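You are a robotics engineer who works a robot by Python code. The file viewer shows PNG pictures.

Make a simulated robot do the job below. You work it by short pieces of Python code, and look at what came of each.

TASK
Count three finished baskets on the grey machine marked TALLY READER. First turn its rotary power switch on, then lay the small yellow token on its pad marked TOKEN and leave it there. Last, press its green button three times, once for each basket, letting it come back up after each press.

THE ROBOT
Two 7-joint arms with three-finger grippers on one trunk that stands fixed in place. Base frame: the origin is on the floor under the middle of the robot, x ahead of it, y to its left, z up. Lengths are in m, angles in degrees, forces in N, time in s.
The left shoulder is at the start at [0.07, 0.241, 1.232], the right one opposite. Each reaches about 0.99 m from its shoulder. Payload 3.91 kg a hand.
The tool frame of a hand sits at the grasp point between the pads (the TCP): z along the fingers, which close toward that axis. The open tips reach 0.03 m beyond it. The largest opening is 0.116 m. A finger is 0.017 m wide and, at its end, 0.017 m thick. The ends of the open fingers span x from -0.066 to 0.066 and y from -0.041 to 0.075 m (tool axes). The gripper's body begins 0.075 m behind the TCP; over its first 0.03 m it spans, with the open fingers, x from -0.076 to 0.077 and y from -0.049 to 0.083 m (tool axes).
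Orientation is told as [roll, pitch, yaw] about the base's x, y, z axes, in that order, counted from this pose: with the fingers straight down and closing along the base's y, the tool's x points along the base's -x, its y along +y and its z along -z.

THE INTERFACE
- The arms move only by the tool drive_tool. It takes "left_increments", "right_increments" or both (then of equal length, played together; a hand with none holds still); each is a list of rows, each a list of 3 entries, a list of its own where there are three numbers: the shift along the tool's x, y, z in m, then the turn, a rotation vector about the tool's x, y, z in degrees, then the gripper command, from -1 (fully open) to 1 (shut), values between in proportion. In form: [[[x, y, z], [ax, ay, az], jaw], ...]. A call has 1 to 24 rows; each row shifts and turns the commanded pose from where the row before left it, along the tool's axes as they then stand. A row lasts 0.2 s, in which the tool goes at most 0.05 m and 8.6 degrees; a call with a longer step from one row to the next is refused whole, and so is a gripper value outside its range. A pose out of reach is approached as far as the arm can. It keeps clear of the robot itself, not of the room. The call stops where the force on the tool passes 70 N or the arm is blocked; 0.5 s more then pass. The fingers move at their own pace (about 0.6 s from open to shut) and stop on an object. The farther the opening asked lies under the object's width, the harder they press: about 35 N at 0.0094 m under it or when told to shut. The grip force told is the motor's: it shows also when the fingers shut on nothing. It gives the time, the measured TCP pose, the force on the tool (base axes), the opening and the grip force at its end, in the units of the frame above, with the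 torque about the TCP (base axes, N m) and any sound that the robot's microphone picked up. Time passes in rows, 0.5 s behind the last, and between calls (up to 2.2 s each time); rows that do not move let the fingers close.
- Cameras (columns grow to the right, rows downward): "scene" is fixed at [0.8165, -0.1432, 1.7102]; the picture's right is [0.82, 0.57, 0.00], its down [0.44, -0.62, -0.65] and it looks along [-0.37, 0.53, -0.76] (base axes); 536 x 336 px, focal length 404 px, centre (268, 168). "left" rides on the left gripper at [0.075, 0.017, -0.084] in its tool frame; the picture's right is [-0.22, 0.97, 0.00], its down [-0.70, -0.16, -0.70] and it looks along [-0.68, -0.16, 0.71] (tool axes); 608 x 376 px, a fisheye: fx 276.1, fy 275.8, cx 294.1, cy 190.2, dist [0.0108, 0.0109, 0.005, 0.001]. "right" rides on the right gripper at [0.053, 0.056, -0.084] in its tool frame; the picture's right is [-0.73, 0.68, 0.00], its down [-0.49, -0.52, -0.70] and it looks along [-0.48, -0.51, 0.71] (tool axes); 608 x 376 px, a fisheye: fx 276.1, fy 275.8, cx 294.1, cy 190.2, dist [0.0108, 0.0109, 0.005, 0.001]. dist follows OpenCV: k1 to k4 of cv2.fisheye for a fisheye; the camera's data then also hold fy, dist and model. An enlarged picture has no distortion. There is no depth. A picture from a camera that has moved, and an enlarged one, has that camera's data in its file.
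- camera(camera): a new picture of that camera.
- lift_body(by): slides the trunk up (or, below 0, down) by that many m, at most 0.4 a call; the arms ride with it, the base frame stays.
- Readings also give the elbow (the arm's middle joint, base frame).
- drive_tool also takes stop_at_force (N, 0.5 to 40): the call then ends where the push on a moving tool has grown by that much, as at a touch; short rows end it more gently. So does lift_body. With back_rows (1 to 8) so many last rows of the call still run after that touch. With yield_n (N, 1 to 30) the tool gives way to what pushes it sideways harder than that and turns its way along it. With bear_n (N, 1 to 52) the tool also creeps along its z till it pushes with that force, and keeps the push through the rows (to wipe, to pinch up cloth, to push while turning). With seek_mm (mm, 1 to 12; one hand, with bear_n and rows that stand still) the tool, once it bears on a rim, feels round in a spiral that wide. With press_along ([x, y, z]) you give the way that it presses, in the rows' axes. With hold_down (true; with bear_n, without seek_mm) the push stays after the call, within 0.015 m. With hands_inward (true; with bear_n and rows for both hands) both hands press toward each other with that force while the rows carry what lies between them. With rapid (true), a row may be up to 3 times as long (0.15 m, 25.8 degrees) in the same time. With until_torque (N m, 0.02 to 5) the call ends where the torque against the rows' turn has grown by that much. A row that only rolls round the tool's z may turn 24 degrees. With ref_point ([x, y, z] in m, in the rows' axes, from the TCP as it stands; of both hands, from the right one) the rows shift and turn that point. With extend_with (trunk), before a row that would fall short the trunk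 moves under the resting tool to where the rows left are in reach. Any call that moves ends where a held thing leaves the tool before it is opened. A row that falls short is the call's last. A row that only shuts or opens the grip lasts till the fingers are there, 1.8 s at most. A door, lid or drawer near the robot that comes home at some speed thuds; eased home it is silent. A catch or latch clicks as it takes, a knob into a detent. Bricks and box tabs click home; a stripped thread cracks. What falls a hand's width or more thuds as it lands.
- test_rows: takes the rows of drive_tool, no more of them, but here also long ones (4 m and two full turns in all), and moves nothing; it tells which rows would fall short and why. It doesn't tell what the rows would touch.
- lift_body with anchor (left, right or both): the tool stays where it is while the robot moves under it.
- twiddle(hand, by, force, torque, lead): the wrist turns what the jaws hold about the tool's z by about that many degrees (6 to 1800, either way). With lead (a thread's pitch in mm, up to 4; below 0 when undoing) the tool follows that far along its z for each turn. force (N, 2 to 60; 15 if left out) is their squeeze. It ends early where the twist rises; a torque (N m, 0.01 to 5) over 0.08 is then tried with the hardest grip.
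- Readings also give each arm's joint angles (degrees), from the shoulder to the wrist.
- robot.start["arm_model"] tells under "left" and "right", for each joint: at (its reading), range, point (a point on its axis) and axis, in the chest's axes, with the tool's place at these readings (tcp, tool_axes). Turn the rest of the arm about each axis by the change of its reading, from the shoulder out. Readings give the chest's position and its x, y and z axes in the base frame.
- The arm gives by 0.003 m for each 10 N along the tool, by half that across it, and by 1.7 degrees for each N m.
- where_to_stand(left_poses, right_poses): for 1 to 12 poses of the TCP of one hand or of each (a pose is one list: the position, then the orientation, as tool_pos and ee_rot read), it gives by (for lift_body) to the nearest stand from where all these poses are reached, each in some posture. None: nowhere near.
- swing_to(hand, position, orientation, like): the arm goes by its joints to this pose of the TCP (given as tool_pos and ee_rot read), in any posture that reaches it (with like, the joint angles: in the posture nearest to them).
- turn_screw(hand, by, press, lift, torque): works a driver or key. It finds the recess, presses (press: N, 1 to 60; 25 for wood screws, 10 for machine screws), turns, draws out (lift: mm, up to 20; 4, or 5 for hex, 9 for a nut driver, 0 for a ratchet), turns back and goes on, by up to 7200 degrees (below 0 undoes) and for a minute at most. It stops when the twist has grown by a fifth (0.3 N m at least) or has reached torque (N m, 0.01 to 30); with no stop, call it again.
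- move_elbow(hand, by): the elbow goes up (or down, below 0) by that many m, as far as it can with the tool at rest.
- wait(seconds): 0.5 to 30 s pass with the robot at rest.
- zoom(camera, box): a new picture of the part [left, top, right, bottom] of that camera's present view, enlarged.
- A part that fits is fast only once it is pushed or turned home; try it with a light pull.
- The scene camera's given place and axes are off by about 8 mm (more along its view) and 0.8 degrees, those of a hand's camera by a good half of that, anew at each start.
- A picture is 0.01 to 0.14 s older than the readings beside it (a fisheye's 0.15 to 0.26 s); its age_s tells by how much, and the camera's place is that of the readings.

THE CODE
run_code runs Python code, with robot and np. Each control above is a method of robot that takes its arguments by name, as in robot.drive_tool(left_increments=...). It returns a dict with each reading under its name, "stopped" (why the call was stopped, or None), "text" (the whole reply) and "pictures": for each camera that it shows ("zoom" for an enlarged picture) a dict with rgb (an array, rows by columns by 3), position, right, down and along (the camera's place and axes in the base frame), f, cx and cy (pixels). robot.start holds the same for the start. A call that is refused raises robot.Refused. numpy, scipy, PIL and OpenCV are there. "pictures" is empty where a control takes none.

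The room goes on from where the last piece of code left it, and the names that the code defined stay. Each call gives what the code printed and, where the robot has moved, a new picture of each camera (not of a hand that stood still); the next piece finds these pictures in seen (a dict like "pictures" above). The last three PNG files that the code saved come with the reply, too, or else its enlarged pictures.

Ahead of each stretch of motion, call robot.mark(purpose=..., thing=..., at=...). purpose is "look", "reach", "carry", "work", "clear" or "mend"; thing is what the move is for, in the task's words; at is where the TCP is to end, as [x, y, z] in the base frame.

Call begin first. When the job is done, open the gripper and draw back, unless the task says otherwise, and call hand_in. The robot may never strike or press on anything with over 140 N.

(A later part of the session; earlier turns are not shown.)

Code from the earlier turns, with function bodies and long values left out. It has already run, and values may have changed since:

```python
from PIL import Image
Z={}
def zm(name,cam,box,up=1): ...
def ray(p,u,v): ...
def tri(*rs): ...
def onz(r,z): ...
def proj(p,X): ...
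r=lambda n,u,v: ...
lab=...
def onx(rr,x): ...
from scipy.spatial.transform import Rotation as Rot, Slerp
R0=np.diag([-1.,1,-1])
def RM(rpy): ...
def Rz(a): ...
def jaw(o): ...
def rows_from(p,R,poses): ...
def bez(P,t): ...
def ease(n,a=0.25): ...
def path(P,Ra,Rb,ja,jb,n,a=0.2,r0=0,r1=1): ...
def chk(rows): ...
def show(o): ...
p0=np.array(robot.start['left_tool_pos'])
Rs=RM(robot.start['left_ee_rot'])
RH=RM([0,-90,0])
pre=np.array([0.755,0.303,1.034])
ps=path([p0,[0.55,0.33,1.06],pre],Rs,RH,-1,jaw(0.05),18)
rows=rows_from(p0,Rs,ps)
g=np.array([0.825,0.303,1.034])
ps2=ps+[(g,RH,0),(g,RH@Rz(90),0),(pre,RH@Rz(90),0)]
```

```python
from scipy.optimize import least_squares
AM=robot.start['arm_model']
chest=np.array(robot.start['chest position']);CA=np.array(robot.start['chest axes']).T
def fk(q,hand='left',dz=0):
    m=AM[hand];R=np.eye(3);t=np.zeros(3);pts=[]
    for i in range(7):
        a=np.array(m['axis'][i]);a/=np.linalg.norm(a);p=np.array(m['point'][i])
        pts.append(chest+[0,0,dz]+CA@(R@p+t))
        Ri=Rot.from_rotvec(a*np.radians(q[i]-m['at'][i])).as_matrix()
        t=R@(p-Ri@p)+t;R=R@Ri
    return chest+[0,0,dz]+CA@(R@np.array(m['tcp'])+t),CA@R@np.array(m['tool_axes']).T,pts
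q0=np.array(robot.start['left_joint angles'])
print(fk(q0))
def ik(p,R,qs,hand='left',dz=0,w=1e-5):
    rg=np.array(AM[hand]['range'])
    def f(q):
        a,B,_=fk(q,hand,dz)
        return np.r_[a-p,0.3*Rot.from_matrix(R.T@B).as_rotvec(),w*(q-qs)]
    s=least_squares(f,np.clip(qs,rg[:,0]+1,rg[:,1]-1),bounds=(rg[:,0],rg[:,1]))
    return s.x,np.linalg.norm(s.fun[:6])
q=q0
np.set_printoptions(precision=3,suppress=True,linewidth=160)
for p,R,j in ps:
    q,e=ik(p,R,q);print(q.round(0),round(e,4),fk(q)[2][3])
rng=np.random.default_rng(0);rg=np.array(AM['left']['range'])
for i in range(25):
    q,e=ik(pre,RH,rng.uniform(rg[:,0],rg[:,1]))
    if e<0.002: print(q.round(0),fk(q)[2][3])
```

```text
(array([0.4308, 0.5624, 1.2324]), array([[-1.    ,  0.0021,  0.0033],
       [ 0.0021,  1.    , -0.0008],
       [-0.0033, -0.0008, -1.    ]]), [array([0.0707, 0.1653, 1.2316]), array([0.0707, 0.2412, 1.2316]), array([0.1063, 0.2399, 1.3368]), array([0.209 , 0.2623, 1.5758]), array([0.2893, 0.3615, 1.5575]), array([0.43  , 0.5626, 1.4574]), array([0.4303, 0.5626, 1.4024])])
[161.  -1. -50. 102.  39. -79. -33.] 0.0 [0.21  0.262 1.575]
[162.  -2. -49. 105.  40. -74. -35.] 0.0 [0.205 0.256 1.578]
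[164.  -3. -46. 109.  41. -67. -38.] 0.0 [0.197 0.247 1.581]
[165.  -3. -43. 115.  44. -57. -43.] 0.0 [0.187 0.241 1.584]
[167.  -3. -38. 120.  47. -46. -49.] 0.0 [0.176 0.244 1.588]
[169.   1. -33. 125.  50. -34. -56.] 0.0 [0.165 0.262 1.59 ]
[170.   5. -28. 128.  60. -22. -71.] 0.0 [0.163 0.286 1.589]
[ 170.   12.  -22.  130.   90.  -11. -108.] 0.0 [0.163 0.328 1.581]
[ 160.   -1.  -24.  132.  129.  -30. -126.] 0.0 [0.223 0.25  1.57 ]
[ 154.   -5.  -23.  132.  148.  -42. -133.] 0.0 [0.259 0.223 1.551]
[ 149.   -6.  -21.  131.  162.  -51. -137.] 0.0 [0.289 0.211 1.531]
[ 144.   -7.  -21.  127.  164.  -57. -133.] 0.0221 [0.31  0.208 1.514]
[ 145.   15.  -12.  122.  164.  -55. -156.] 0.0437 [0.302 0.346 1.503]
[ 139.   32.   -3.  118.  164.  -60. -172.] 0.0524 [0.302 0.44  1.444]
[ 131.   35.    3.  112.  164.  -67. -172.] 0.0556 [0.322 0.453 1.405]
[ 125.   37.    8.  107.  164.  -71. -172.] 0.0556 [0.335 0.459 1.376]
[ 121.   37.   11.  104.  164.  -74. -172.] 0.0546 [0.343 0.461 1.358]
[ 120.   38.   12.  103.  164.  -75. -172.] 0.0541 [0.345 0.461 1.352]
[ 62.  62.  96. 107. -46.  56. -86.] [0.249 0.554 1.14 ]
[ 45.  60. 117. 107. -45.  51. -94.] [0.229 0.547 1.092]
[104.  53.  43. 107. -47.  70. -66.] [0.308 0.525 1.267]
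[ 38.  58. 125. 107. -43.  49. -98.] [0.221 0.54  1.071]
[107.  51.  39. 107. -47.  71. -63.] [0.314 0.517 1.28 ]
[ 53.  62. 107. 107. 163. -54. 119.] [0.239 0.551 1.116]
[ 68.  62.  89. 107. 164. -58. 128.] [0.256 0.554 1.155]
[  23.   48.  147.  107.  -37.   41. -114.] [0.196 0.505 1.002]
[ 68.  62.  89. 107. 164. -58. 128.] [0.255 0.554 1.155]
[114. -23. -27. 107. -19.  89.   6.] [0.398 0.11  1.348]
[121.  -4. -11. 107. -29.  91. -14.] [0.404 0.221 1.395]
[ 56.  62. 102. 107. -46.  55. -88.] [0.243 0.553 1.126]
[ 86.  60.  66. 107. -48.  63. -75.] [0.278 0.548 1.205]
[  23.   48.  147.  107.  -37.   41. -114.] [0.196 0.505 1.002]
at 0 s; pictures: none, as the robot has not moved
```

```python
for seed in ([115,35,20,107,-42,80,-45],[104,53,43,107,-47,70,-66]):
    qg,e=ik(pre,RH,np.array(seed,float));print('goal',qg.round(0),e)
    for t in np.linspace(0,1,9):
        a,B,pts=fk(q0+(qg-q0)*t);print(a,B[:,2],pts[3],pts[5])
    for yaw in (0,90,-90):
        q=qg.copy();q,e=ik(pre,RH@Rz(90),q);print(' turned',q.round(0))
        seq=path([pre,[0.6,0.35,1.03],[0.513,0.532,1.03],[0.513,0.532,0.878]],RH@Rz(90),RM([0,0,yaw]),0,0,12,0,0,0.8)+path([[0.513,0.532,0.878],[0.513,0.532,1.0],[0.72,0.26,1.0],[0.72,0.26,0.92]],RM([0,0,yaw]),RM([0,0,yaw]),0,0,6,0)
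        for i,(p,R,j) in enumerate(seq):
            q,e=ik(p,R,q)
            if i%3==2:print('   ',yaw,q.round(0),round(e,4),fk(q)[2][3])
```

```text
goal [119.  35.  18. 107. -44.  80. -49.] 1.3624810103310209e-07
[0.431 0.562 1.232] [ 0.003 -0.001 -1.   ] [0.209 0.262 1.576] [0.43  0.563 1.457]
[0.49  0.57  1.156] [ 0.049  0.118 -0.992] [0.242 0.288 1.558] [0.479 0.543 1.379]
[0.548 0.561 1.086] [ 0.158  0.202 -0.967] [0.272 0.312 1.535] [0.513 0.516 1.303]
[0.606 0.534 1.026] [ 0.32   0.228 -0.92 ] [0.298 0.336 1.509] [0.533 0.482 1.233]
[0.659 0.487 0.983] [ 0.513  0.19  -0.837] [0.32  0.36  1.481] [0.543 0.445 1.171]
[0.704 0.43  0.962] [ 0.703  0.105 -0.704] [0.336 0.382 1.45 ] [0.545 0.406 1.12 ]
[0.736 0.371 0.966] [ 0.861  0.015 -0.509] [0.348 0.404 1.418] [0.542 0.368 1.08 ]
[0.753 0.325 0.993] [ 0.964 -0.033 -0.263] [0.354 0.425 1.386] [0.536 0.333 1.052]
[0.755 0.303 1.034] [ 1.  0. -0.] [0.356 0.446 1.354] [0.53  0.303 1.034]
 turned [ 122.    2.   -8.  107.  -32.   90. -110.]
    0 [ 141.   14.   -2.  126.   -3.   62. -102.] 0.0 [0.323 0.329 1.49 ]
    0 [151.  12. -14. 124.  41.  18. -98.] 0.0 [0.272 0.327 1.532]
    0 [135.   2. -35. 107.  51. -39. -54.] 0.0 [0.351 0.27  1.473]
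    0 [124.  10. -33.  99.  52. -40. -53.] 0.0 [0.386 0.325 1.41 ]
    0 [129.  -8. -30.  94.  53. -56. -27.] 0.0 [0.375 0.206 1.442]
    0 [115. -16. -25.  71.  55. -62.  -5.] 0.0 [0.409 0.154 1.358]
 turned [ 122.    2.   -8.  107.  -32.   90. -110.]
    90 [ 130.   18.   12.  120.    5.   96. -105.] 0.0 [0.364 0.349 1.433]
    90 [ 136.   47.   24.  119.   35.   94. -101.] 0.0 [0.275 0.503 1.398]
    90 [136.  74.  31. 105.  63.  91. -99.] 0.0 [0.171 0.593 1.295]
    90 [126.  78.  31.  99.  72.  77. -96.] 0.0 [0.163 0.6   1.264]
    90 [121.  56.  43.  94.  83.  82. -86.] 0.0 [0.275 0.537 1.328]
    90 [104.  32.  52.  71.  91.  78. -82.] 0.0 [0.393 0.417 1.291]
 turned [ 122.    2.   -8.  107.  -32.   90. -110.]
    -90 [142.   7. -15. 125. -37.  55. -94.] 0.0 [0.323 0.296 1.499]
    -90 [157.  26. -19. 122. -45.   4. -78.] 0.0 [0.229 0.413 1.52 ]
    -90 [152.  38. -14. 106. -29. -41. -81.] 0.0 [0.234 0.476 1.469]
    -90 [138.  42. -11.  99. -30. -40. -84.] 0.0 [0.274 0.495 1.411]
    -90 [137.  27.   2.  94. -16. -53. -71.] 0.0 [0.319 0.406 1.454]
    -90 [118.  12.  13.  71.  -7. -58. -63.] 0.0 [0.407 0.309 1.374]
goal [104.  54.  43. 107. -47.  70. -66.] 2.1810625599536477e-08
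[0.431 0.562 1.232] [ 0.003 -0.001 -1.   ] [0.209 0.262 1.576] [0.43  0.563 1.457]
[0.493 0.549 1.125] [ 0.003  0.052 -0.999] [0.253 0.301 1.55 ] [0.492 0.538 1.35 ]
[0.547 0.513 1.026] [ 0.081  0.063 -0.995] [0.29  0.338 1.516] [0.528 0.498 1.25 ]
[0.594 0.454 0.947] [ 0.223  0.016 -0.975] [0.318 0.374 1.476] [0.544 0.451 1.166]
[0.638 0.384 0.897] [ 0.408 -0.08  -0.909] [0.336 0.408 1.432] [0.546 0.402 1.102]
[0.679 0.317 0.886] [ 0.61  -0.181 -0.771] [0.343 0.44  1.387] [0.542 0.358 1.06 ]
[0.716 0.273 0.912] [ 0.801 -0.228 -0.554] [0.341 0.47  1.343] [0.536 0.324 1.037]
[0.744 0.266 0.967] [ 0.944 -0.172 -0.281] [0.329 0.499 1.302] [0.532 0.305 1.03 ]
[0.755 0.303 1.034] [ 1.  0. -0.] [0.307 0.525 1.266] [0.53  0.303 1.034]
 turned [ 120.   31.   14.  107.  -43.   82. -135.]
    0 [ 138.   43.   13.  126.   -4.   71. -137.] 0.0 [0.281 0.486 1.416]
    0 [ 155.   55.    5.  124.   44.   59. -155.] 0.0 [0.191 0.542 1.413]
    0 [ 155.   54.   -3.  110.   90.   56. -172.] 0.0208 [0.194 0.54  1.414]
    0 [ 142.   60.    1.  103.   90.   53. -172.] 0.0264 [0.211 0.562 1.357]
    0 [ 128.   52.   32.   96.   90.   74. -172.] 0.0116 [0.278 0.521 1.36 ]
    0 [ 104.   32.   52.   71.   91.   78. -172.] 0.0 [0.393 0.416 1.292]
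 turned [ 120.   31.   14.  107.  -43.   82. -135.]
    90 [ 121.   40.   29.  121.  -14.  110. -131.] 0.0 [0.339 0.465 1.357]
    90 [ 119.   61.   47.  119.   16.  113. -119.] 0.0 [0.256 0.554 1.308]
    90 [ 112.   80.   59.  105.   53.  100. -104.] 0.0 [0.163 0.601 1.251]
    90 [104.  82.  57.  99.  65.  84. -98.] 0.0 [0.151 0.604 1.233]
    90 [106.  62.  64.  94.  69.  94. -89.] 0.0 [0.267 0.554 1.275]
    90 [ 95.  37.  69.  71.  74.  88. -83.] 0.0 [0.386 0.437 1.246]
 turned [ 120.   31.   14.  107.  -43.   82. -135.]
    -90 [ 146.   35.   -3.  125.  -22.   46. -129.] 0.0 [0.266 0.454 1.465]
    -90 [ 157.   28.  -18.  122.   -7.    3. -117.] 0.0 [0.223 0.425 1.516]
    -90 [ 147.   24.  -22.  106.    1.  -34. -107.] 0.0 [0.279 0.405 1.492]
    -90 [ 134.   29.  -20.   99.   -0.  -33. -108.] 0.0 [0.322 0.43  1.429]
    -90 [136.  12. -10.  94.  10. -48. -91.] 0.0 [0.342 0.326 1.47 ]
    -90 [119.   1.  -2.  71.  17. -56. -78.] 0.0 [0.41  0.246 1.383]
at 0 s; pictures: none, as the robot has not moved
```

```python
cands={}
for si,seed in enumerate(([122,2,-8,107,-32,90,-20],[122,18,3,107,-38,86,-33],[119,35,18,107,-44,80,-49])):
    qg,e=ik(pre,RH,np.array(seed,float))
    for lift in (0,5,10):
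        pp=[]
        off=p0-fk(q0)[0]
        for t in ease(20,0.2):
            q=q0+(qg-q0)*t;q[0]+=lift*4*t*(1-t)
            a,B,pts=fk(q);pp.append((a+off*(1-t),Rot.from_matrix(B).as_matrix(),-1+(jaw(0.05)+1)*t))
        pp[-1]=(pre,RH,jaw(0.05))
        rows=rows_from(p0,Rs,pp);chk(rows)
        cands[si,lift]=pp
        print(si,lift,'minz',min(a[2]+0.03*B[2,2] for a,B,_ in pp),robot.test_rows(left_increments=rows_from(p0,Rs,pp+[(g,RH,0),(g,RH@Rz(90),0),(pre,RH@Rz(90),0)]))['text'])
```

```text
20 0.0379493402086451 8.571473048183305
0 0 minz 1.0326700596960703 every row is in reach
20 0.03919827769877877 7.970483734313096
0 5 minz 1.034 every row is in reach
20 0.043708946229482286 7.420432279638731
0 10 minz 1.034 every row is in reach
20 0.03996923601313891 8.678317828613682
1 0 minz 0.9996208116051589 every row is in reach
20 0.037806727321006955 8.008173998231252
1 5 minz 1.034 every row is in reach
20 0.038093945010586314 7.377298398427267
1 10 minz 1.034 every row is in reach
20 0.046418001538633326 9.01887949829712
2 0 minz 0.9399115266874576 every row is in reach
20 0.04254136175894445 8.305268765617123
2 5 minz 0.9929737226418601 every row is in reach
20 0.04088128018276607 7.62174326936098
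2 10 minz 1.034 every row is in reach
at 0 s; pictures: scene
```

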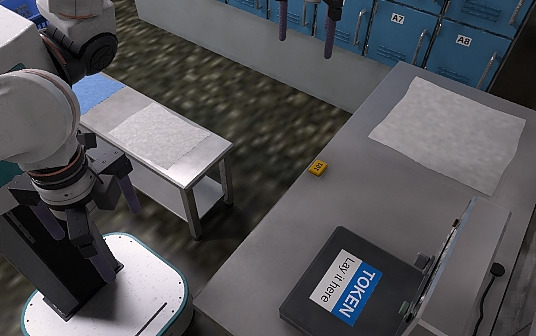

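```python
def rpy(R): return Rot.from_matrix(R@R0.T).as_euler('xyz',degrees=True)
for key in ((0,0),(1,5)):
    pp=cands[key];print(key,'len',sum(np.linalg.norm(x[0]) for x in rows_from(p0,Rs,pp)),np.linalg.norm(pre-p0),sum(np.linalg.norm(x[1]) for x in rows_from(p0,Rs,pp)))
    for a,B,j in pp: print(a,B[:,2],B[:,0])
for mid in ([0.66,0.52,1.14],[0.66,0.5,1.10],[0.64,0.45,1.10],[0.62,0.55,1.15]):
  for r1 in (1,0.8):
    pp=path([p0,mid,pre],Rs,RH,-1,jaw(0.05),18,0.2,0,r1)
    print(mid,r1,robot.test_rows(left_increments=rows_from(p0,Rs,pp+[(g,RH,0),(g,RH@Rz(90),0),(pre,RH@Rz(90),0)]))['text'][:100])
```

```text
(0, 0) len 0.5792393629946093 0.45901638314988275 116.30633269262485
[0.437 0.566 1.228] [ 0.007  0.012 -1.   ] [-1.    -0.002 -0.007]
[0.448 0.57  1.219] [ 0.019  0.051 -0.998] [-1.    -0.013 -0.02 ]
[0.466 0.577 1.205] [ 0.042  0.116 -0.992] [-0.999 -0.026 -0.046]
[0.492 0.585 1.187] [ 0.081  0.203 -0.976] [-0.995 -0.033 -0.09 ]
[0.523 0.592 1.168] [ 0.137  0.293 -0.946] [-0.988 -0.022 -0.15 ]
[0.553 0.594 1.15 ] [ 0.205  0.371 -0.906] [-0.976  0.005 -0.219]
[0.585 0.593 1.134] [ 0.284  0.43  -0.857] [-0.955  0.047 -0.293]
[0.616 0.586 1.118] [ 0.373  0.469 -0.801] [-0.923  0.099 -0.371]
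[0.646 0.574 1.104] [ 0.467  0.486 -0.738] [-0.878  0.157 -0.452]
[0.675 0.556 1.091] [ 0.564  0.48  -0.672] [-0.818  0.215 -0.534]
[0.701 0.532 1.079] [ 0.659  0.452 -0.601] [-0.743  0.265 -0.615]
[0.723 0.504 1.068] [ 0.747  0.405 -0.527] [-0.653  0.302 -0.695]
[0.741 0.473 1.058] [ 0.826  0.342 -0.448] [-0.551  0.319 -0.771]
[0.754 0.438 1.05 ] [ 0.891  0.269 -0.366] [-0.44   0.311 -0.842]
[0.762 0.402 1.043] [ 0.941  0.192 -0.279] [-0.325  0.276 -0.905]
[0.765 0.367 1.039] [ 0.975  0.117 -0.189] [-0.21   0.211 -0.955]
[0.763 0.337 1.036] [ 0.993  0.059 -0.107] [-0.114  0.131 -0.985]
[0.759 0.318 1.035] [ 0.999  0.023 -0.047] [-0.049  0.062 -0.997]
[0.756 0.307 1.034] [ 1.     0.005 -0.012] [-0.012  0.016 -1.   ]
[0.755 0.303 1.034] [ 1.  0. -0.] [-0.  0. -1.]
(1, 5) len 0.5631465296663479 0.45901638314988275 110.02809979511622
[0.437 0.566 1.228] [ 0.009  0.01  -1.   ] [-1.     0.001 -0.009]
[0.448 0.57  1.22 ] [ 0.026  0.043 -0.999] [-1.    -0.001 -0.026]
[0.467 0.575 1.207] [ 0.058  0.096 -0.994] [-0.998  0.    -0.058]
[0.494 0.581 1.19 ] [ 0.109  0.167 -0.98 ] [-0.994  0.012 -0.108]
[0.526 0.584 1.172] [ 0.176  0.239 -0.955] [-0.984  0.038 -0.172]
[0.558 0.584 1.155] [ 0.253  0.299 -0.92 ] [-0.968  0.077 -0.241]
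[0.591 0.579 1.139] [ 0.338  0.343 -0.876] [-0.941  0.125 -0.314]
[0.624 0.569 1.124] [ 0.429  0.369 -0.825] [-0.903  0.178 -0.39 ]
[0.655 0.554 1.11 ] [ 0.523  0.375 -0.765] [-0.852  0.232 -0.469]
[0.684 0.533 1.098] [ 0.617  0.361 -0.7  ] [-0.787  0.282 -0.548]
[0.71  0.508 1.086] [ 0.705  0.329 -0.628] [-0.709  0.322 -0.628]
[0.732 0.48  1.075] [ 0.786  0.283 -0.55 ] [-0.618  0.346 -0.706]
[0.749 0.448 1.066] [ 0.855  0.227 -0.466] [-0.518  0.349 -0.781]
[0.761 0.416 1.058] [ 0.911  0.166 -0.378] [-0.412  0.329 -0.849]
[0.767 0.384 1.05 ] [ 0.953  0.106 -0.285] [-0.304  0.283 -0.91 ]
[0.768 0.353 1.045] [ 0.98   0.055 -0.189] [-0.197  0.212 -0.957]
[0.765 0.329 1.04 ] [ 0.994  0.022 -0.105] [-0.107  0.129 -0.986]
[0.76  0.314 1.037] [ 0.999  0.006 -0.046] [-0.046  0.06  -0.997]
[0.756 0.306 1.035] [ 1.     0.001 -0.011] [-0.011  0.015 -1.   ]
[0.755 0.303 1.034] [ 1.  0. -0.] [-0.  0. -1.]
[0.66, 0.52, 1.14] 1 every row is in reach
[0.66, 0.52, 1.14] 0.8 left hand would fall short: row 12, 13, 14, 15, 16, 17, 18, 19, 20, 21 (row 12: joint 5, 7 at its en
[0.66, 0.5, 1.1] 1 every row is in reach
[0.66, 0.5, 1.1] 0.8 left hand would fall short: row 12, 13, 14, 15, 16, 17, 18, 19, 20, 21 (row 12: joint 5 at its end (
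[0.64, 0.45, 1.1] 1 every row is in reach
[0.64, 0.45, 1.1] 0.8 left hand would fall short: row 11, 12, 13, 14, 15, 16, 17, 18, 19, 20, 21 (row 11: joint 5 at its e
[0.62, 0.55, 1.15] 1 left hand would fall short: row 13, 14, 15, 16, 17, 18, 19, 20, 21 (row 13: joint 5 at its end (1 is
[0.62, 0.55, 1.15] 0.8 left hand would fall short: row 13, 14, 15, 16, 17, 18, 19, 20, 21 (row 13: joint 5, 7 at its end (1
at 0 s; pictures: scene
```

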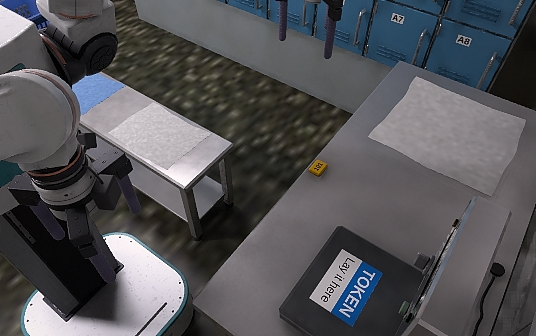

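```python
pp=cands[1,5]
robot.mark(purpose='reach',thing='rotary power switch',at=[float(a) for a in pre])
o=robot.drive_tool(left_increments=rows_from(p0,Rs,pp));print(o['text'])
cp,cR=pre.copy(),RH.copy()
```

```text
t: 5.2
left_tool_pos: [0.7546, 0.3014, 1.0343]
left_ee_rot: [-27.3, -89.8, 27.6]
left_ft_force: [0.1, -0.1, -0.3]
left_torque: [0.02, 0.02, -0.01]
left_opening: 0.0522
left_grip_force: 0.0
left_joint angles: [115.9, 42.4, 25.2, 108.1, -45.2, 77.5, -55.9]
left_elbow: [0.3386, 0.4809, 1.3274]
right_tool_pos: [0.4345, -0.0266, 1.1931]
right_ee_rot: [-0.1, 0.0, -0.1]
right_ft_force: [0.1, 0.0, -0.1]
right_torque: [0.04, -0.02, -0.02]
right_opening: 0.1162
right_grip_force: 0.1
right_joint angles: [133.3, 30.6, 74.1, 116.0, 96.2, 98.7, -132.6]
right_elbow: [0.3198, -0.403, 1.4557]
left joints allow a turn about the tool's z of: [170.0, -260.0]
trunk travel left (down, up): [-0.769, 0.071]
chest position: [0.0051, 0.0005, 1.2305]
chest axes: [[1.0, 0.0, -0.0039], [0.0, 1.0, -0.0008], [0.0039, 0.0008, 1.0]]
at 5 s; pictures: scene, left
```

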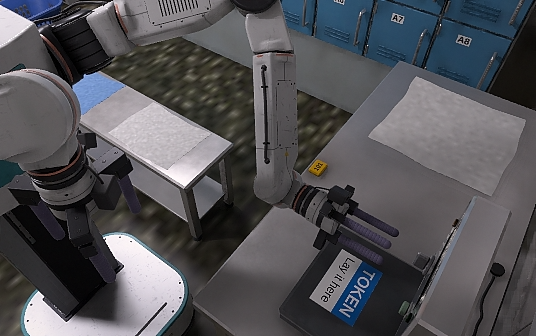

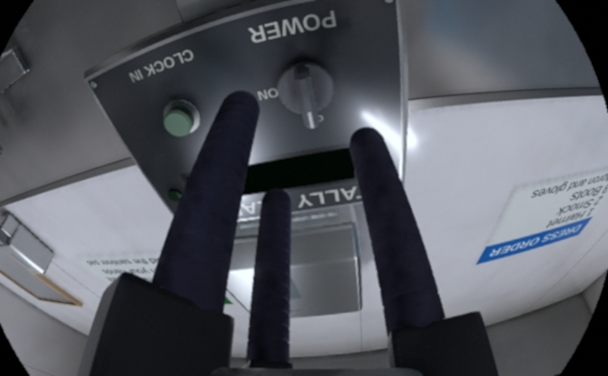

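```python
Z['LF0']=robot.start['pictures']['left'];Z['LF1']=seen['left'];o1=o
zm('A1','left',[255,45,355,145],1.5)
zm('A2','left',[145,82,215,152],1.5)
zm('S7','scene',[330,200,450,290],2)
```

```text
at 5 s; pictures: A1.png, A2.png, S7.png
```

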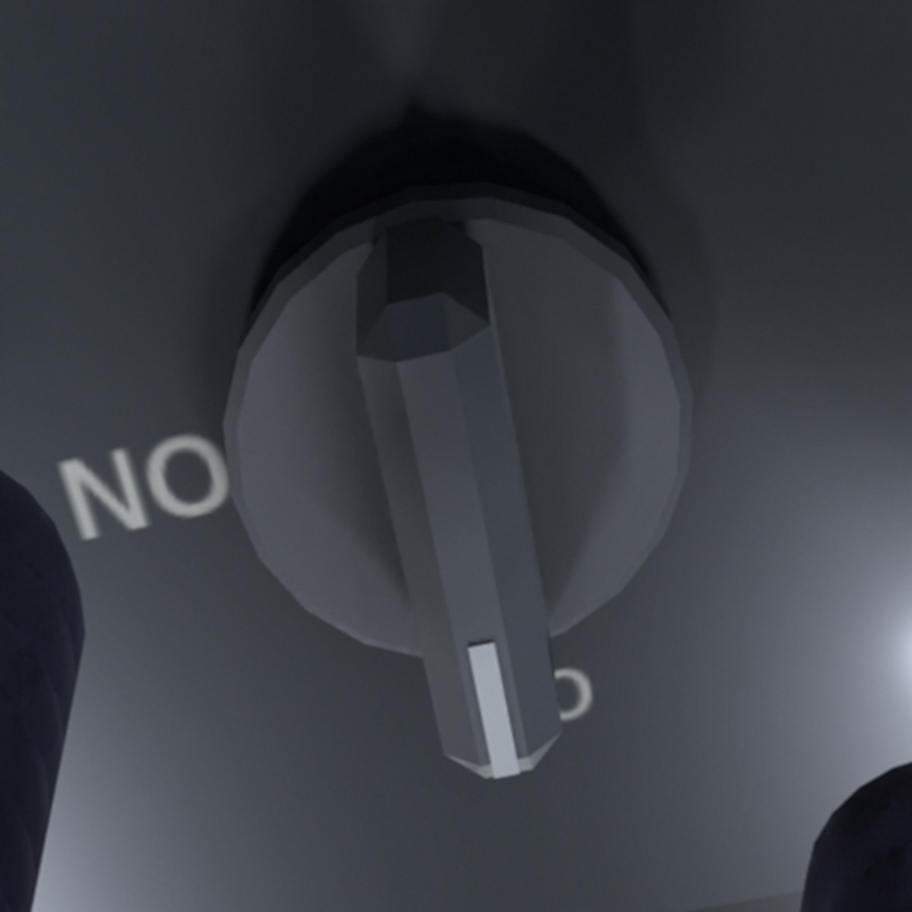

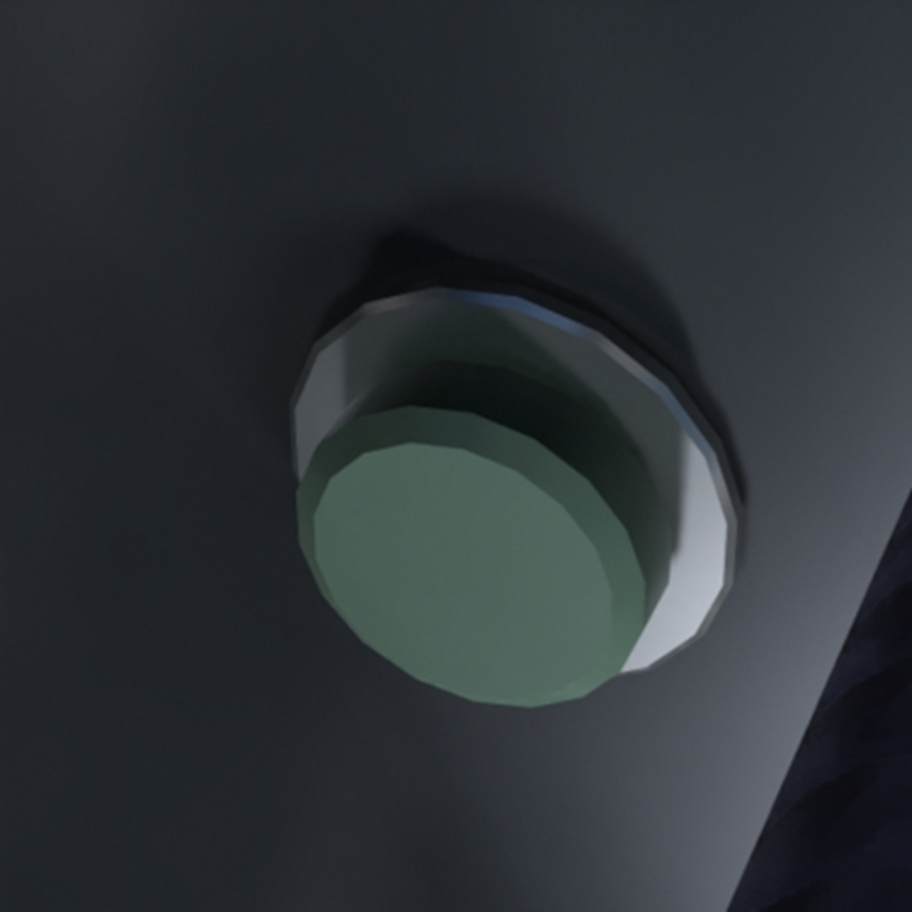

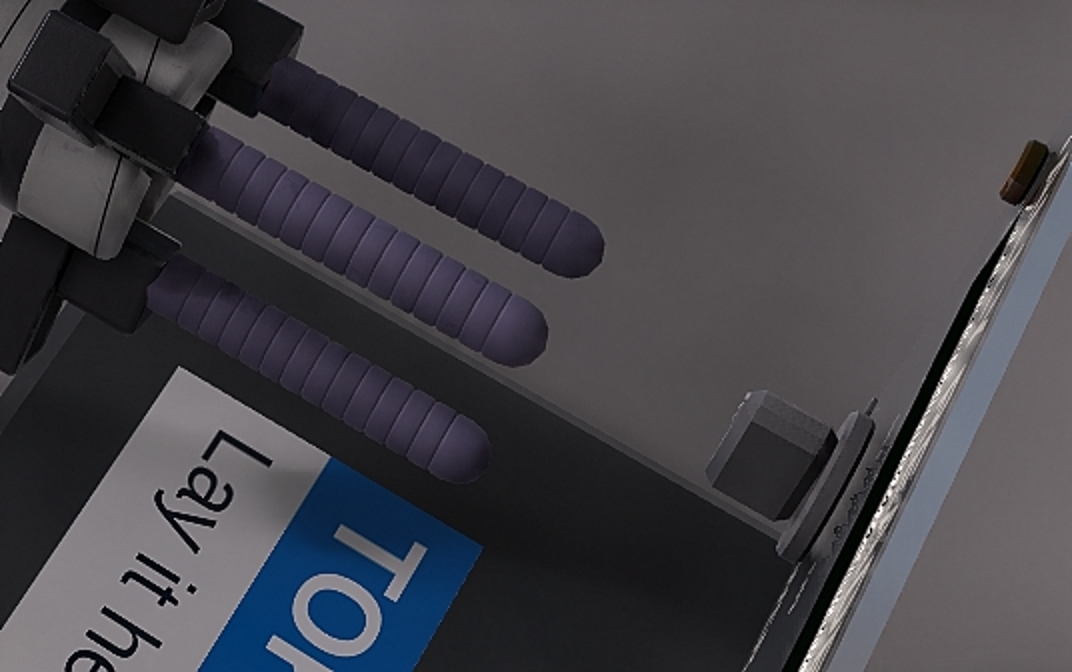

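```python
zm('A3','left',[210,70,400,230],1.5)
def tips(o,hand='left'):
    p=np.array(o[hand+'_tool_pos']);R=RM(o[hand+'_ee_rot']);rr=o[hand+'_opening']/2+0.0085
    return [p+R@np.array([rr*np.cos(a),rr*np.sin(a),0.0215]) for a in np.radians([90,210,330])]
for t in tips(o1): print(t,proj(Z['A3'],t),proj(Z['S7'],t))
for t in tips(robot.start): print(t,proj(Z['L0'],t),proj(Z['S6'],t))
for t in tips(robot.start,'right'): print(t,proj(Z['R2'],t),proj(Z['S5'],t))
np.set_printoptions(precision=4)
print('mark top',tri(r('A1',507,775),r('L2',631,462)))
print('mark bot',tri(r('A1',482,645),r('L2',643,403)))
print('btn',tri(r('A2',463,573),r('L2',224,462)))
```

```text
[0.776 0.336 1.034] [720.02  414.671] [554.228 227.498]
[0.776 0.284 1.064] [319.49  686.274] [497.263 313.179]
[0.776 0.284 1.004] [147.671 255.32 ] [445.398 430.977]
[0.434 0.631 1.209] [1115.439 -303.094] [674.082 261.961]
[0.491 0.531 1.209] [526.005  54.599] [674.777 538.199]
[0.376 0.532 1.209] [ 205.286 -586.266] [245.03  373.757]
[0.435 0.04  1.171] [ 78.45  800.662] [549.002 317.886]
[ 0.492 -0.06   1.171] [-108.338 1160.124] [454.418 582.433]
[ 0.377 -0.06   1.171] [-437.599  958.715] [252.78  421.968]
mark top (array([0.8252, 0.3103, 1.0546]), [0.0008389374028137754, 0.000838937402813885])
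mark bot (array([0.8253, 0.3103, 1.0427]), [0.0006538912996037246, 0.0006538912996037328])
btn (array([0.841 , 0.2119, 1.0353]), [0.0007772844699183659, 0.0007772844699183106])
at 5 s; pictures: A3.png
```

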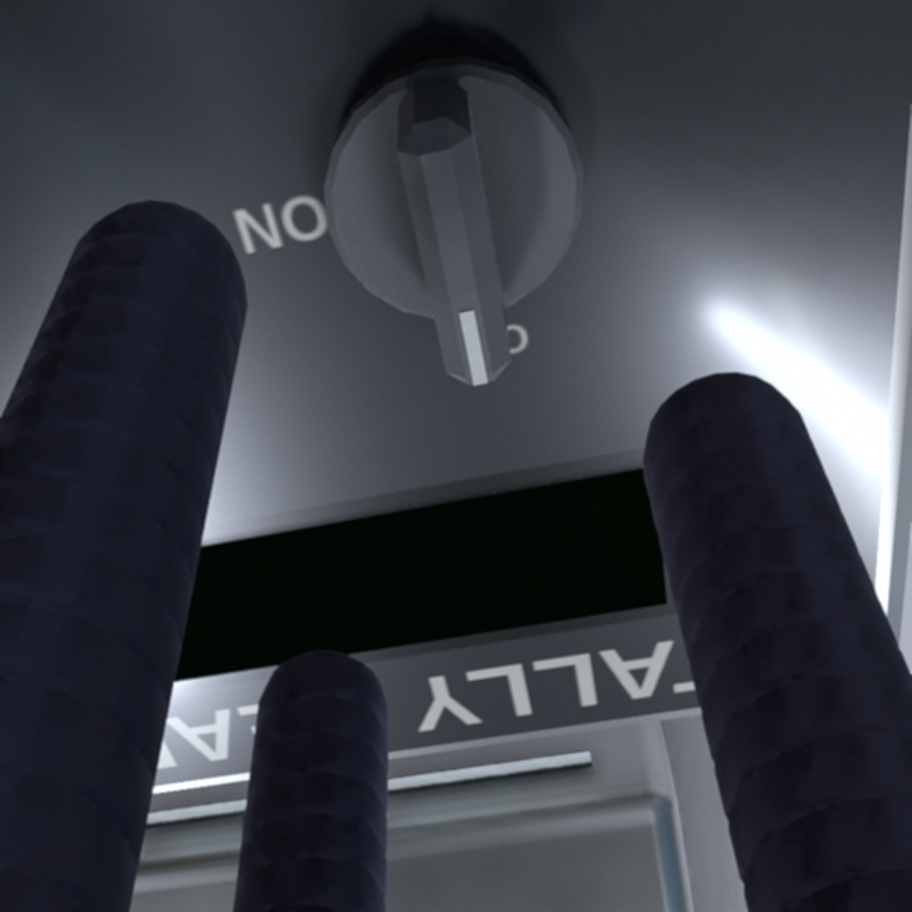

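```python
OBS={'Lw':[('L1',561,301),('S3',491,168),('R2',649,564)],
'Lb':[('L1',655,463),('S3',727,308),('R2',642,720)],
'Rw':[('L1',249,354),('S3',300,451),('R2',332,781)],
'Rb':[('L1',373,506),('S3',550,617),('R2',366,883)],
'tok0':[('L3',464,490),('S2',541,315)],
'tokA':[('L3',339,637),('S2',548,433)],
'tokB':[('L3',274,413),('S2',396,356)],
'btn':[('L2',224,462),('S1',361,540),('R1',668,838),('A2',463,573)],
'mtop':[('L2',631,462),('S1',485,133),('A1',507,775)],
'mbot':[('L2',643,403),('A1',482,645)],
'onN':[('L2',546,486),('R1',803,793),('A1',84,539)],
'lamp':[('L0',136,357),('S1',408,616)],
'screw':[('L0',86,447),('S1',460,596)],
'scrBR':[('L2',57,291),('LF1',93.5,84.5)],
}
KN=[]
t1=tips(o1);t0=tips(robot.start);tr=tips(robot.start,'right')
KN+=[(t1[0],'A3',724,453),(t1[1],'A3',324,714),(t1[2],'A3',157,291),(t1[0],'S7',571,245),(t1[1],'S7',512,331),(t1[2],'S7',456,451)]
KN+=[(t0[1],'L0',523,69),(t0[1],'S6',706,531),(t0[2],'S6',271,359),(tr[0],'S5',536,310),(tr[1],'S5',433,579),(tr[2],'S5',234,412)]
def camof(n): return {'S':0,'R':2}.get(n[0],1)
def corr(p,c):
    A=np.array([p['right'],p['down'],p['along']]).T
    B=A@Rot.from_rotvec(c[3:]).as_matrix();q=dict(p)
    q['position']=p['position']+A@c[:3];q['right'],q['down'],q['along']=B.T
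    return q
def ba():
    global C,PT
    names=list(OBS);X0=np.array([tri(*[r(*a) for a in OBS[n]])[0] for n in names])
    def res(X,n,u,v,C):
        o,d=ray(corr(Z[n],C[camof(n)]),u,v);D=np.linalg.norm(X-o)
        return np.cross(X-o,d)/(0.0004+0.0012*D)
    def f(x):
        C=x[:18].reshape(3,6);X=x[18:].reshape(-1,3);e=[]
        for n,P in zip(names,X):
            for a in OBS[n]: e.append(res(P,*a,C))
        for k in KN: e.append(res(*k,C))
        e.append(C[0]/np.array([.006,.006,.01,.01,.01,.01]))
        for i in (1,2): e.append(C[i]/np.array([.003,.003,.005,.006,.006,.006]))
        return np.concatenate(e)
    s=least_squares(f,np.r_[np.zeros(18),X0.ravel()],x_scale=0.001)
    C=s.x[:18].reshape(3,6);PT=dict(zip(names,s.x[18:].reshape(-1,3)))
    print(C);print(np.linalg.norm(s.fun[:-18].reshape(-1,3),axis=1).round(1))
    for n in names: print(n,PT[n])
ba()
rc=lambda n,u,v: ray(corr(Z[n],C[camof(n)]),u,v)
xf=PT['mbot'][0]+0.0004
for a in [(397,362),(450,351),(527,757),(482,766)]: print('face',onx(rc('A1',*a),xf))
for a in [(357,355),(490,325),(386,304),(444,292),(445,754),(561,733)]: print('side',onx(rc('A1',*a),xf+0.004))
for a in [(386,228),(440,217)]: print('base',onz(rc('A1',*a),onx(rc('A1',386,304),xf+0.004)[2]))
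```

```text
[[ 0.002   0.0047  0.0137  0.0051 -0.0039 -0.0137]
 [-0.0002 -0.004  -0.0006 -0.0039 -0.001  -0.007 ]
 [-0.0025 -0.0007 -0.0004  0.001  -0.0002 -0.0023]]
[0.4 0.4 0.5 0.4 0.3 0.4 0.2 0.3 0.2 0.3 0.3 0.4 0.  0.  0.2 0.3 0.1 0.2 0.8 0.7 2.  0.8 0.2 0.1 0.1 0.1 0.1 1.3 2.6 1.  0.3 0.3 0.3 0.3 0.3 0.1 0.3 0.6 0.5
 0.4 0.4 0.4 1.4 0.5 0.1 0.5 0.4 0.3]
Lw [0.6891 0.3304 0.8924]
Lb [0.7886 0.33   0.8925]
Rw [0.689  0.1905 0.8909]
Rb [0.7894 0.1902 0.8918]
tok0 [0.5094 0.5305 0.8644]
tokA [0.5237 0.51   0.8645]
tokB [0.4952 0.5095 0.8643]
btn [0.8451 0.2096 1.0347]
mtop [0.8281 0.3096 1.0527]
mbot [0.828  0.3096 1.0407]
onN [0.8578 0.2741 1.0379]
lamp [0.8552 0.1585 1.1135]
screw [0.8585 0.1437 1.1611]
scrBR [0.8585 0.144  0.9806]
face [0.8284 0.3076 1.0176]
face [0.8284 0.3115 1.0176]
face [0.8284 0.3114 1.0516]
face [0.8284 0.3076 1.0516]
side [0.8324 0.3046 1.018 ]
side [0.8324 0.3145 1.018 ]
side [0.8324 0.3074 1.0149]
side [0.8324 0.3117 1.0149]
side [0.8324 0.3045 1.0522]
side [0.8324 0.3144 1.0524]
base [0.8479 0.3075 1.0149]
base [0.8476 0.3118 1.0149]
at 5 s; pictures: none, as the robot has not moved
```

```python
def pose(o): return np.array(o['left_tool_pos']),RM(o['left_ee_rot'])
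def L(a): return [float(x) for x in a]
p,R=pose(o)
g=np.array([0.818,0.305,1.0347])
pp=path([p,[0.77,0.305,1.0347],g],R,RH,jaw(0.05),jaw(0.04),5,0.3)
pp+=[(g,RH,jaw(0.0135))]
rows=rows_from(p,R,pp);rows[-1]=[[0,0,0],[0,0,0],jaw(0.0135)];chk(rows)
robot.mark(purpose='reach',thing='rotary power switch',at=L(g))
o=robot.drive_tool(left_increments=rows);show(o)
zm('A4','left',[230,110,350,230],1.5);zm('S8','scene',[380,225,470,295],2)
```

```text
6 0.022145048720711824 0.09833318204121302
{'stopped': None, 't': 7.4, 'left_tool_pos': [0.819, 0.3046, 1.0362], 'left_ee_rot': [-174.1, -89.8, 174.1], 'left_ft_force': [0.7, 3.5, 0.6], 'left_torque': [0.02, 0.02, -0.02], 'left_opening': 0.0185, 'left_grip_force': 17.4, 'left_joint angles': [111.8, 38.0, 28.6, 96.0, -41.8, 69.3, -49.9], 'left_elbow': [0.3618, 0.4598, 1.3184], "left joints allow a turn about the tool's z of": [180.0, -290.0]}
at 7 s; pictures: scene, left, A4.png, S8.png
```

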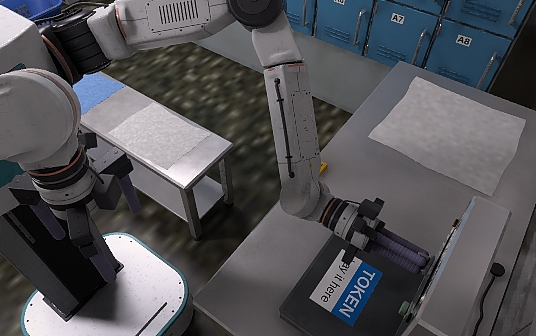

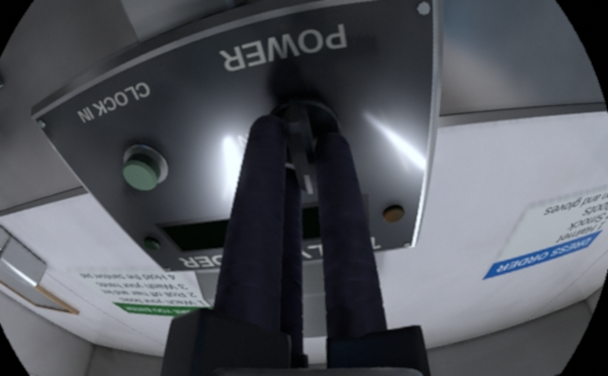

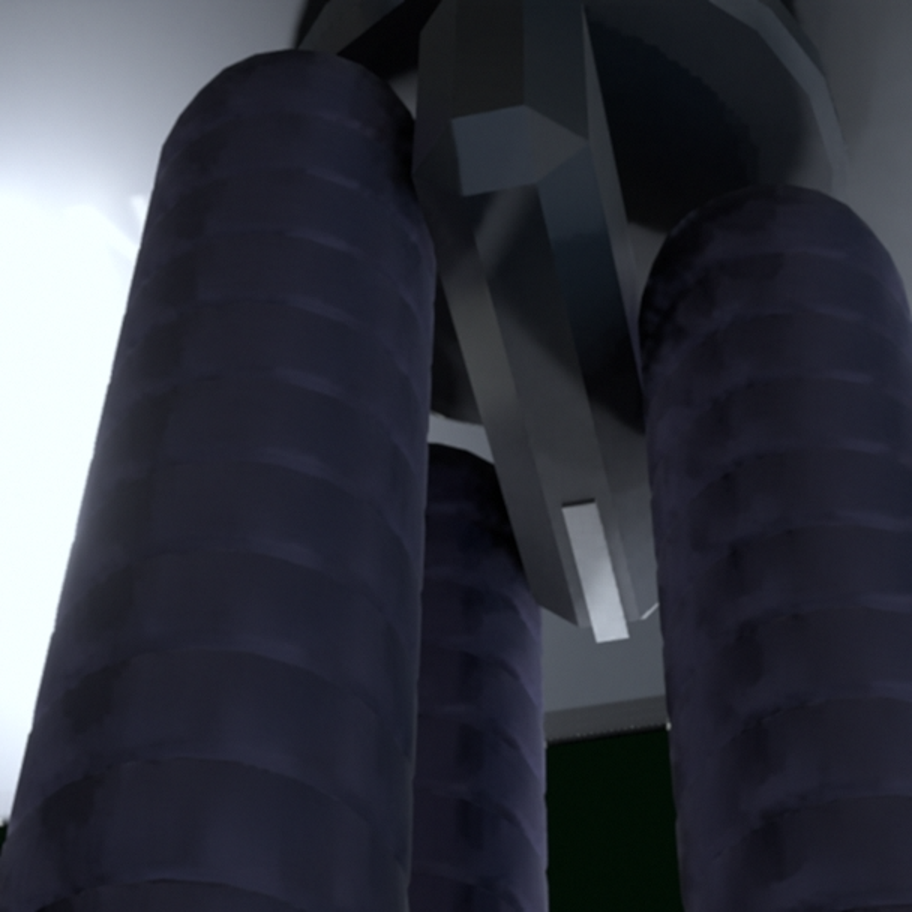

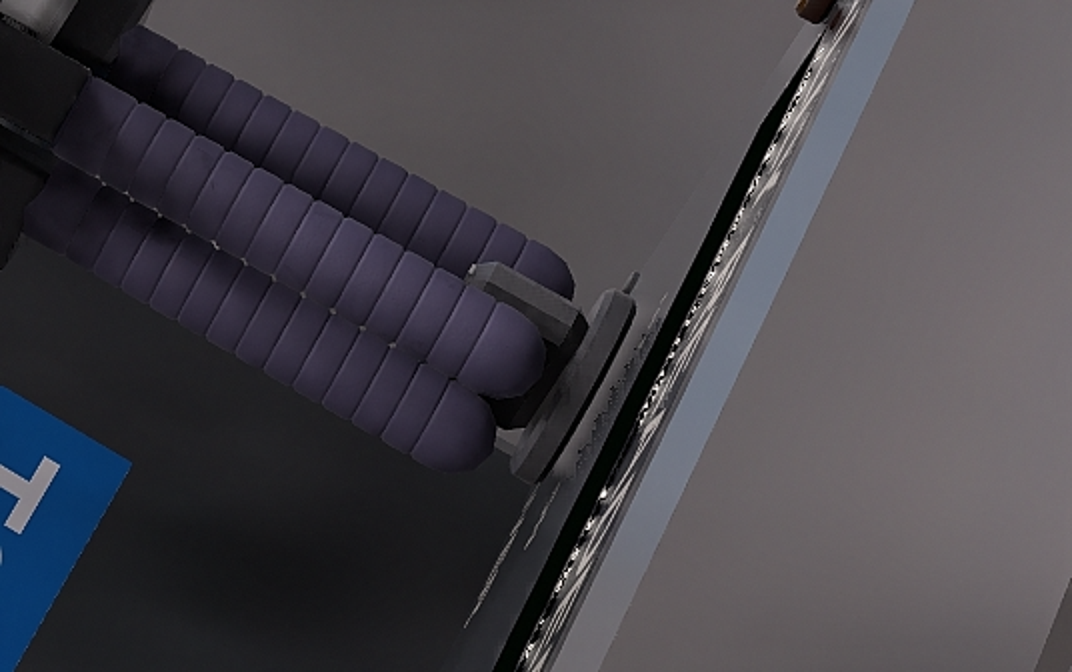

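```python
o2=o
print(onx(rc('A4',612,640),0.828),onx(rc('A4',578,505),0.828))
kz=onx(rc('A4',612,640),0.828)[2]-0.018
p,R=pose(o)
K=np.array([p[0],0.3094,(kz+1.0347)/2]);ref=R.T@(K-p);print(ref)
assert abs(ref[0])<0.003
rows=[[[0,0,0],[0,0,a],jaw(0.0135)] for a in (4,8,8.5,8.5,8.5,8.5,8.5,8.5,8.5,8,6.5,4)]
robot.mark(purpose='work',thing='rotary power switch',at=L(K-R@Rz(90)@ref))
o=robot.drive_tool(left_increments=rows,ref_point=L(ref),until_torque=0.7);print(o['text'])
```

```text
[0.828  0.3094 1.0514] [0.828  0.3094 1.0393]
[ 0.0022  0.0048 -0.    ]
t: 10.1
left_tool_pos: [0.8177, 0.3079, 1.03]
left_ee_rot: [90.0, -0.1, -90.6]
left_ft_force: [-0.4, 1.8, 1.3]
left_torque: [-0.03, 0.02, -0.09]
left_opening: 0.0185
left_grip_force: 18.0
left_joint angles: [118.4, 13.1, 2.1, 95.2, -34.2, 78.5, -115.6]
left_elbow: [0.4044, 0.3274, 1.3747]
right_tool_pos: [0.4346, -0.027, 1.1931]
right_ee_rot: [-0.1, 0.0, -0.1]
right_ft_force: [0.2, 0.2, -0.3]
right_torque: [0.01, 0.01, -0.02]
right_opening: 0.1162
right_grip_force: 0.0
right_joint angles: [133.2, 30.5, 74.1, 116.1, 96.2, 98.6, -132.5]
right_elbow: [0.3198, -0.4012, 1.4559]
left joints allow a turn about the tool's z of: [90.0, -360.0]
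trunk travel left (down, up): [-0.769, 0.071]
chest position: [0.0033, 0.0007, 1.2322]
chest axes: [[1.0, 0.0001, -0.004], [-0.0001, 1.0, -0.0005], [0.004, 0.0005, 1.0]]
heard: click
at 10 s; pictures: scene, left
```

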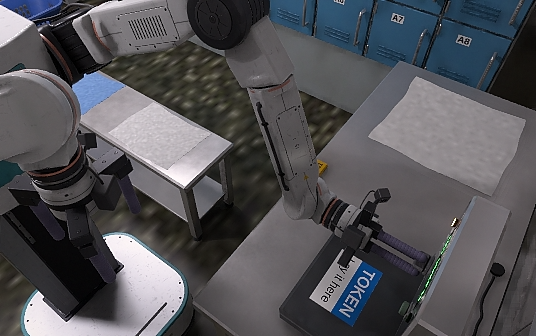

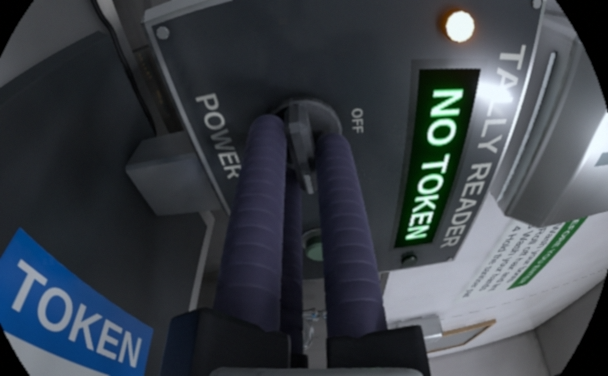

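```python
Z['SF0']=robot.start['pictures']['scene'];Z['LF3']=seen['left'];o3=o
print('paper',tri(rc('LF0',399,77.5),rc('SF0',368.5,137)),tri(rc('LF0',548,70.5),rc('SF0',416,76.5)),tri(rc('LF0',392.5,209),rc('S4',873,51)))
print('table corner',tri(rc('R1',142,568),rc('SF0',194,301)))
# token side band, seen from the scene camera on the face y = const
def ony(rr,y):
    o_,d=rr;return o_+d*(y-o_[1])/d[1]
for a in [(384,385),(384,401),(535,463),(532,480)]: print(ony(rc('S2',*a),0.506))
cs=[onz(rc('L3',*a),0.8644) for a in [(604,338),(653,566),(339,637),(274,413)]];print(cs,np.mean(cs,0))
def jpath(qa,pa,pb,Rb,seed,n,ja,jb,lift=0,a=0.2,ts=None):
    qb,e=ik(pb,Rb,np.array(seed,float));assert e<1e-3
    off=pa-fk(qa)[0];pp=[]
    for t in (ease(n,a) if ts is None else ts):
        q=qa+(qb-qa)*t;q[0]+=lift*4*t*(1-t)
        x,B,_=fk(q);pp.append((x+off*(1-t),Rot.from_matrix(B).as_matrix(),ja+(jb-ja)*t))
    pp[-1]=(np.array(pb),Rb,jb)
    return pp,qb
p,R=pose(o)
above=np.array([0.5095,0.532,0.935])
for yaw in (-60,-120,0):
  for r0,r1 in ((0.12,0.95),(0.12,1.0),(0.2,0.9)):
    RT=RM([0,0,yaw])
    pp=[(p,R,jaw(0.04))]+path([p,[0.66,0.308,1.03],[0.52,0.52,1.05],above],R,RT,jaw(0.04),jaw(0.07),18,0.2,r0,r1)
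    rows=rows_from(p,R,pp);chk(rows)
    print(yaw,r0,r1,robot.test_rows(left_increments=rows_from(p,R,pp+[(above-[0,0,0.053],RT,0),(above+[0,0,0.03],RT,0),(np.array([0.73,0.26,0.96]),RM([0,0,-30]),0),(np.array([0.73,0.26,0.92]),RM([0,0,-30]),0),(np.array([0.79,0.21,1.035]),RH@Rz(30),0)]))['text'][:150])
```

```text
paper (array([0.5636, 0.7269, 0.8507]), [0.0020817078685157883, 0.002081707868515943]) (array([0.5652, 1.0825, 0.8555]), [0.0020045520262670737, 0.002004552026267366]) (array([0.9227, 0.7161, 0.8523]), [0.0015201544038138445, 0.0015201544038133715])
table corner (array([0.4835, 0.0571, 0.8445]), [7.642635191155676e-05, 7.642635191151049e-05])
[0.4951 0.506  0.8602]
[0.4954 0.506  0.8564]
[0.5235 0.506  0.8606]
[0.5234 0.506  0.8563]
[array([0.4957, 0.5517, 0.8644]), array([0.5239, 0.5519, 0.8644]), array([0.5239, 0.51  , 0.8644]), array([0.4952, 0.5095, 0.8644])] [0.5097 0.5308 0.8644]
19 0.034081435583376375 7.837857423405547
-60 0.12 0.95 every row is in reach
19 0.034081435583376375 7.392524615257496
-60 0.12 1.0 every row is in reach
19 0.03408143558337638 9.293459516323729
-60 0.2 0.9 every row is in reach
19 0.034081435583376375 7.816958063210232
-120 0.12 0.95 every row is in reach
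19 0.034081435583376375 7.37281271870965
-120 0.12 1.0 every row is in reach
19 0.034081435583376375 9.268678846377847
-120 0.2 0.9 every row is in reach
19 0.034081435583376375 10.033381315885807
0 0.12 0.95 every row is in reach
19 0.034081435583376375 9.463302832028651
0 0.12 1.0 every row is in reach
19 0.03408143558337638 11.89672356026459
0 0.2 0.9 every row is in reach
at 10 s; pictures: scene
```

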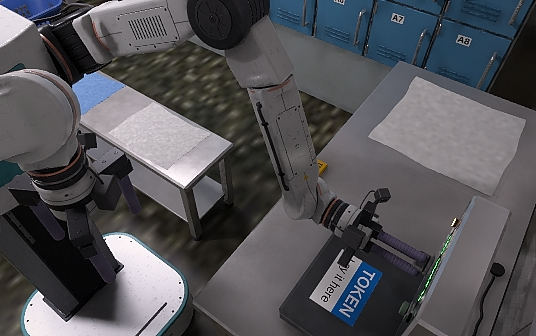

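```python
p,R=pose(o)
back=p+np.array([-0.05,0,0])
RT=RM([0,0,-60]);above=np.array([0.5097,0.5285,0.925])
ppA=[(p,R,jaw(0.04))]+path([p,back],R,R,jaw(0.04),jaw(0.045),3,0.4)
ppB=path([back,[0.65,0.32,1.03],[0.515,0.52,1.04],above],R,RT,jaw(0.045),jaw(0.066),17,0.2,0.03,0.95)
rows=rows_from(p,R,ppA+ppB);chk(rows)
t=robot.test_rows(left_increments=rows)['text'];print(t);assert 'every row' in t
robot.mark(purpose='clear',thing='rotary power switch',at=L(back))
o=robot.drive_tool(left_increments=rows[:4]);show(o)
Image.fromarray(o['pictures']['left']['rgb']).save('sw.png') if 'left' in o['pictures'] else None
assert o['stopped'] is None
robot.mark(purpose='reach',thing='small yellow token',at=L(above))
o=robot.drive_tool(left_increments=rows[4:]);show(o)
```

```text
21 0.03265685595959804 7.4842692569094735
every row is in reach
{'stopped': None, 't': 11.6, 'left_tool_pos': [0.7704, 0.308, 1.0289], 'left_ee_rot': [90.0, 0.2, -90.5], 'left_ft_force': [-0.5, -0.3, -0.6], 'left_torque': [0.0, 0.03, -0.03], 'left_opening': 0.0444, 'left_grip_force': 0.0, 'left_joint angles': [121.8, 13.2, 0.1, 104.8, -37.4, 86.6, -118.8], 'left_elbow': [0.3961, 0.3267, 1.393], "left joints allow a turn about the tool's z of": [80.0, -340.0]}
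{'stopped': None, 't': 15.6, 'left_tool_pos': [0.5091, 0.5249, 0.9234], 'left_ee_rot': [0.1, 0.1, -59.7], 'left_ft_force': [-0.7, 0.0, -0.6], 'left_torque': [-0.01, -0.02, -0.03], 'left_opening': 0.0667, 'left_grip_force': 0.1, 'left_joint angles': [139.4, 23.1, -24.3, 102.9, 8.6, -36.0, -83.0], 'left_elbow': [0.3103, 0.3976, 1.4677], "left joints allow a turn about the tool's z of": [150.0, -290.0]}
at 16 s; pictures: scene, left
```

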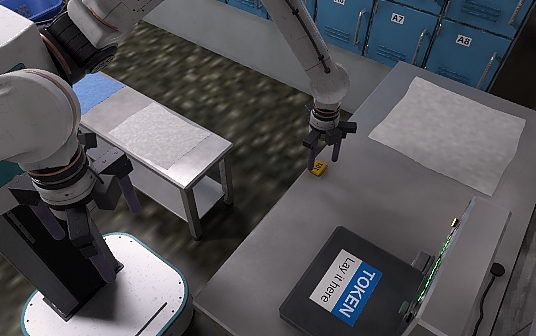

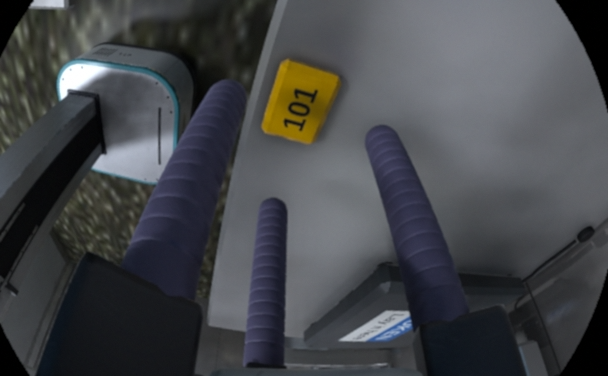

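```python
o4=o
zm('A5','left',[245,45,355,155],1.5);zm('S9','scene',[280,125,370,185],2)
for n in ('tok0','tokA','tokB'): print(n,proj(corr(Z['A5'],C[1]),PT[n]))
for t in tips(o): print(proj(corr(Z['S9'],C[0]),t))
```

```text
tok0 [452.9756 596.0913]
tokA [534.0515 851.2704]
tokB [209.7602 767.7195]
[641.8276 390.3692]
[371.4716 486.6112]
[379.5385 260.2265]
at 16 s; pictures: A5.png, S9.png
```

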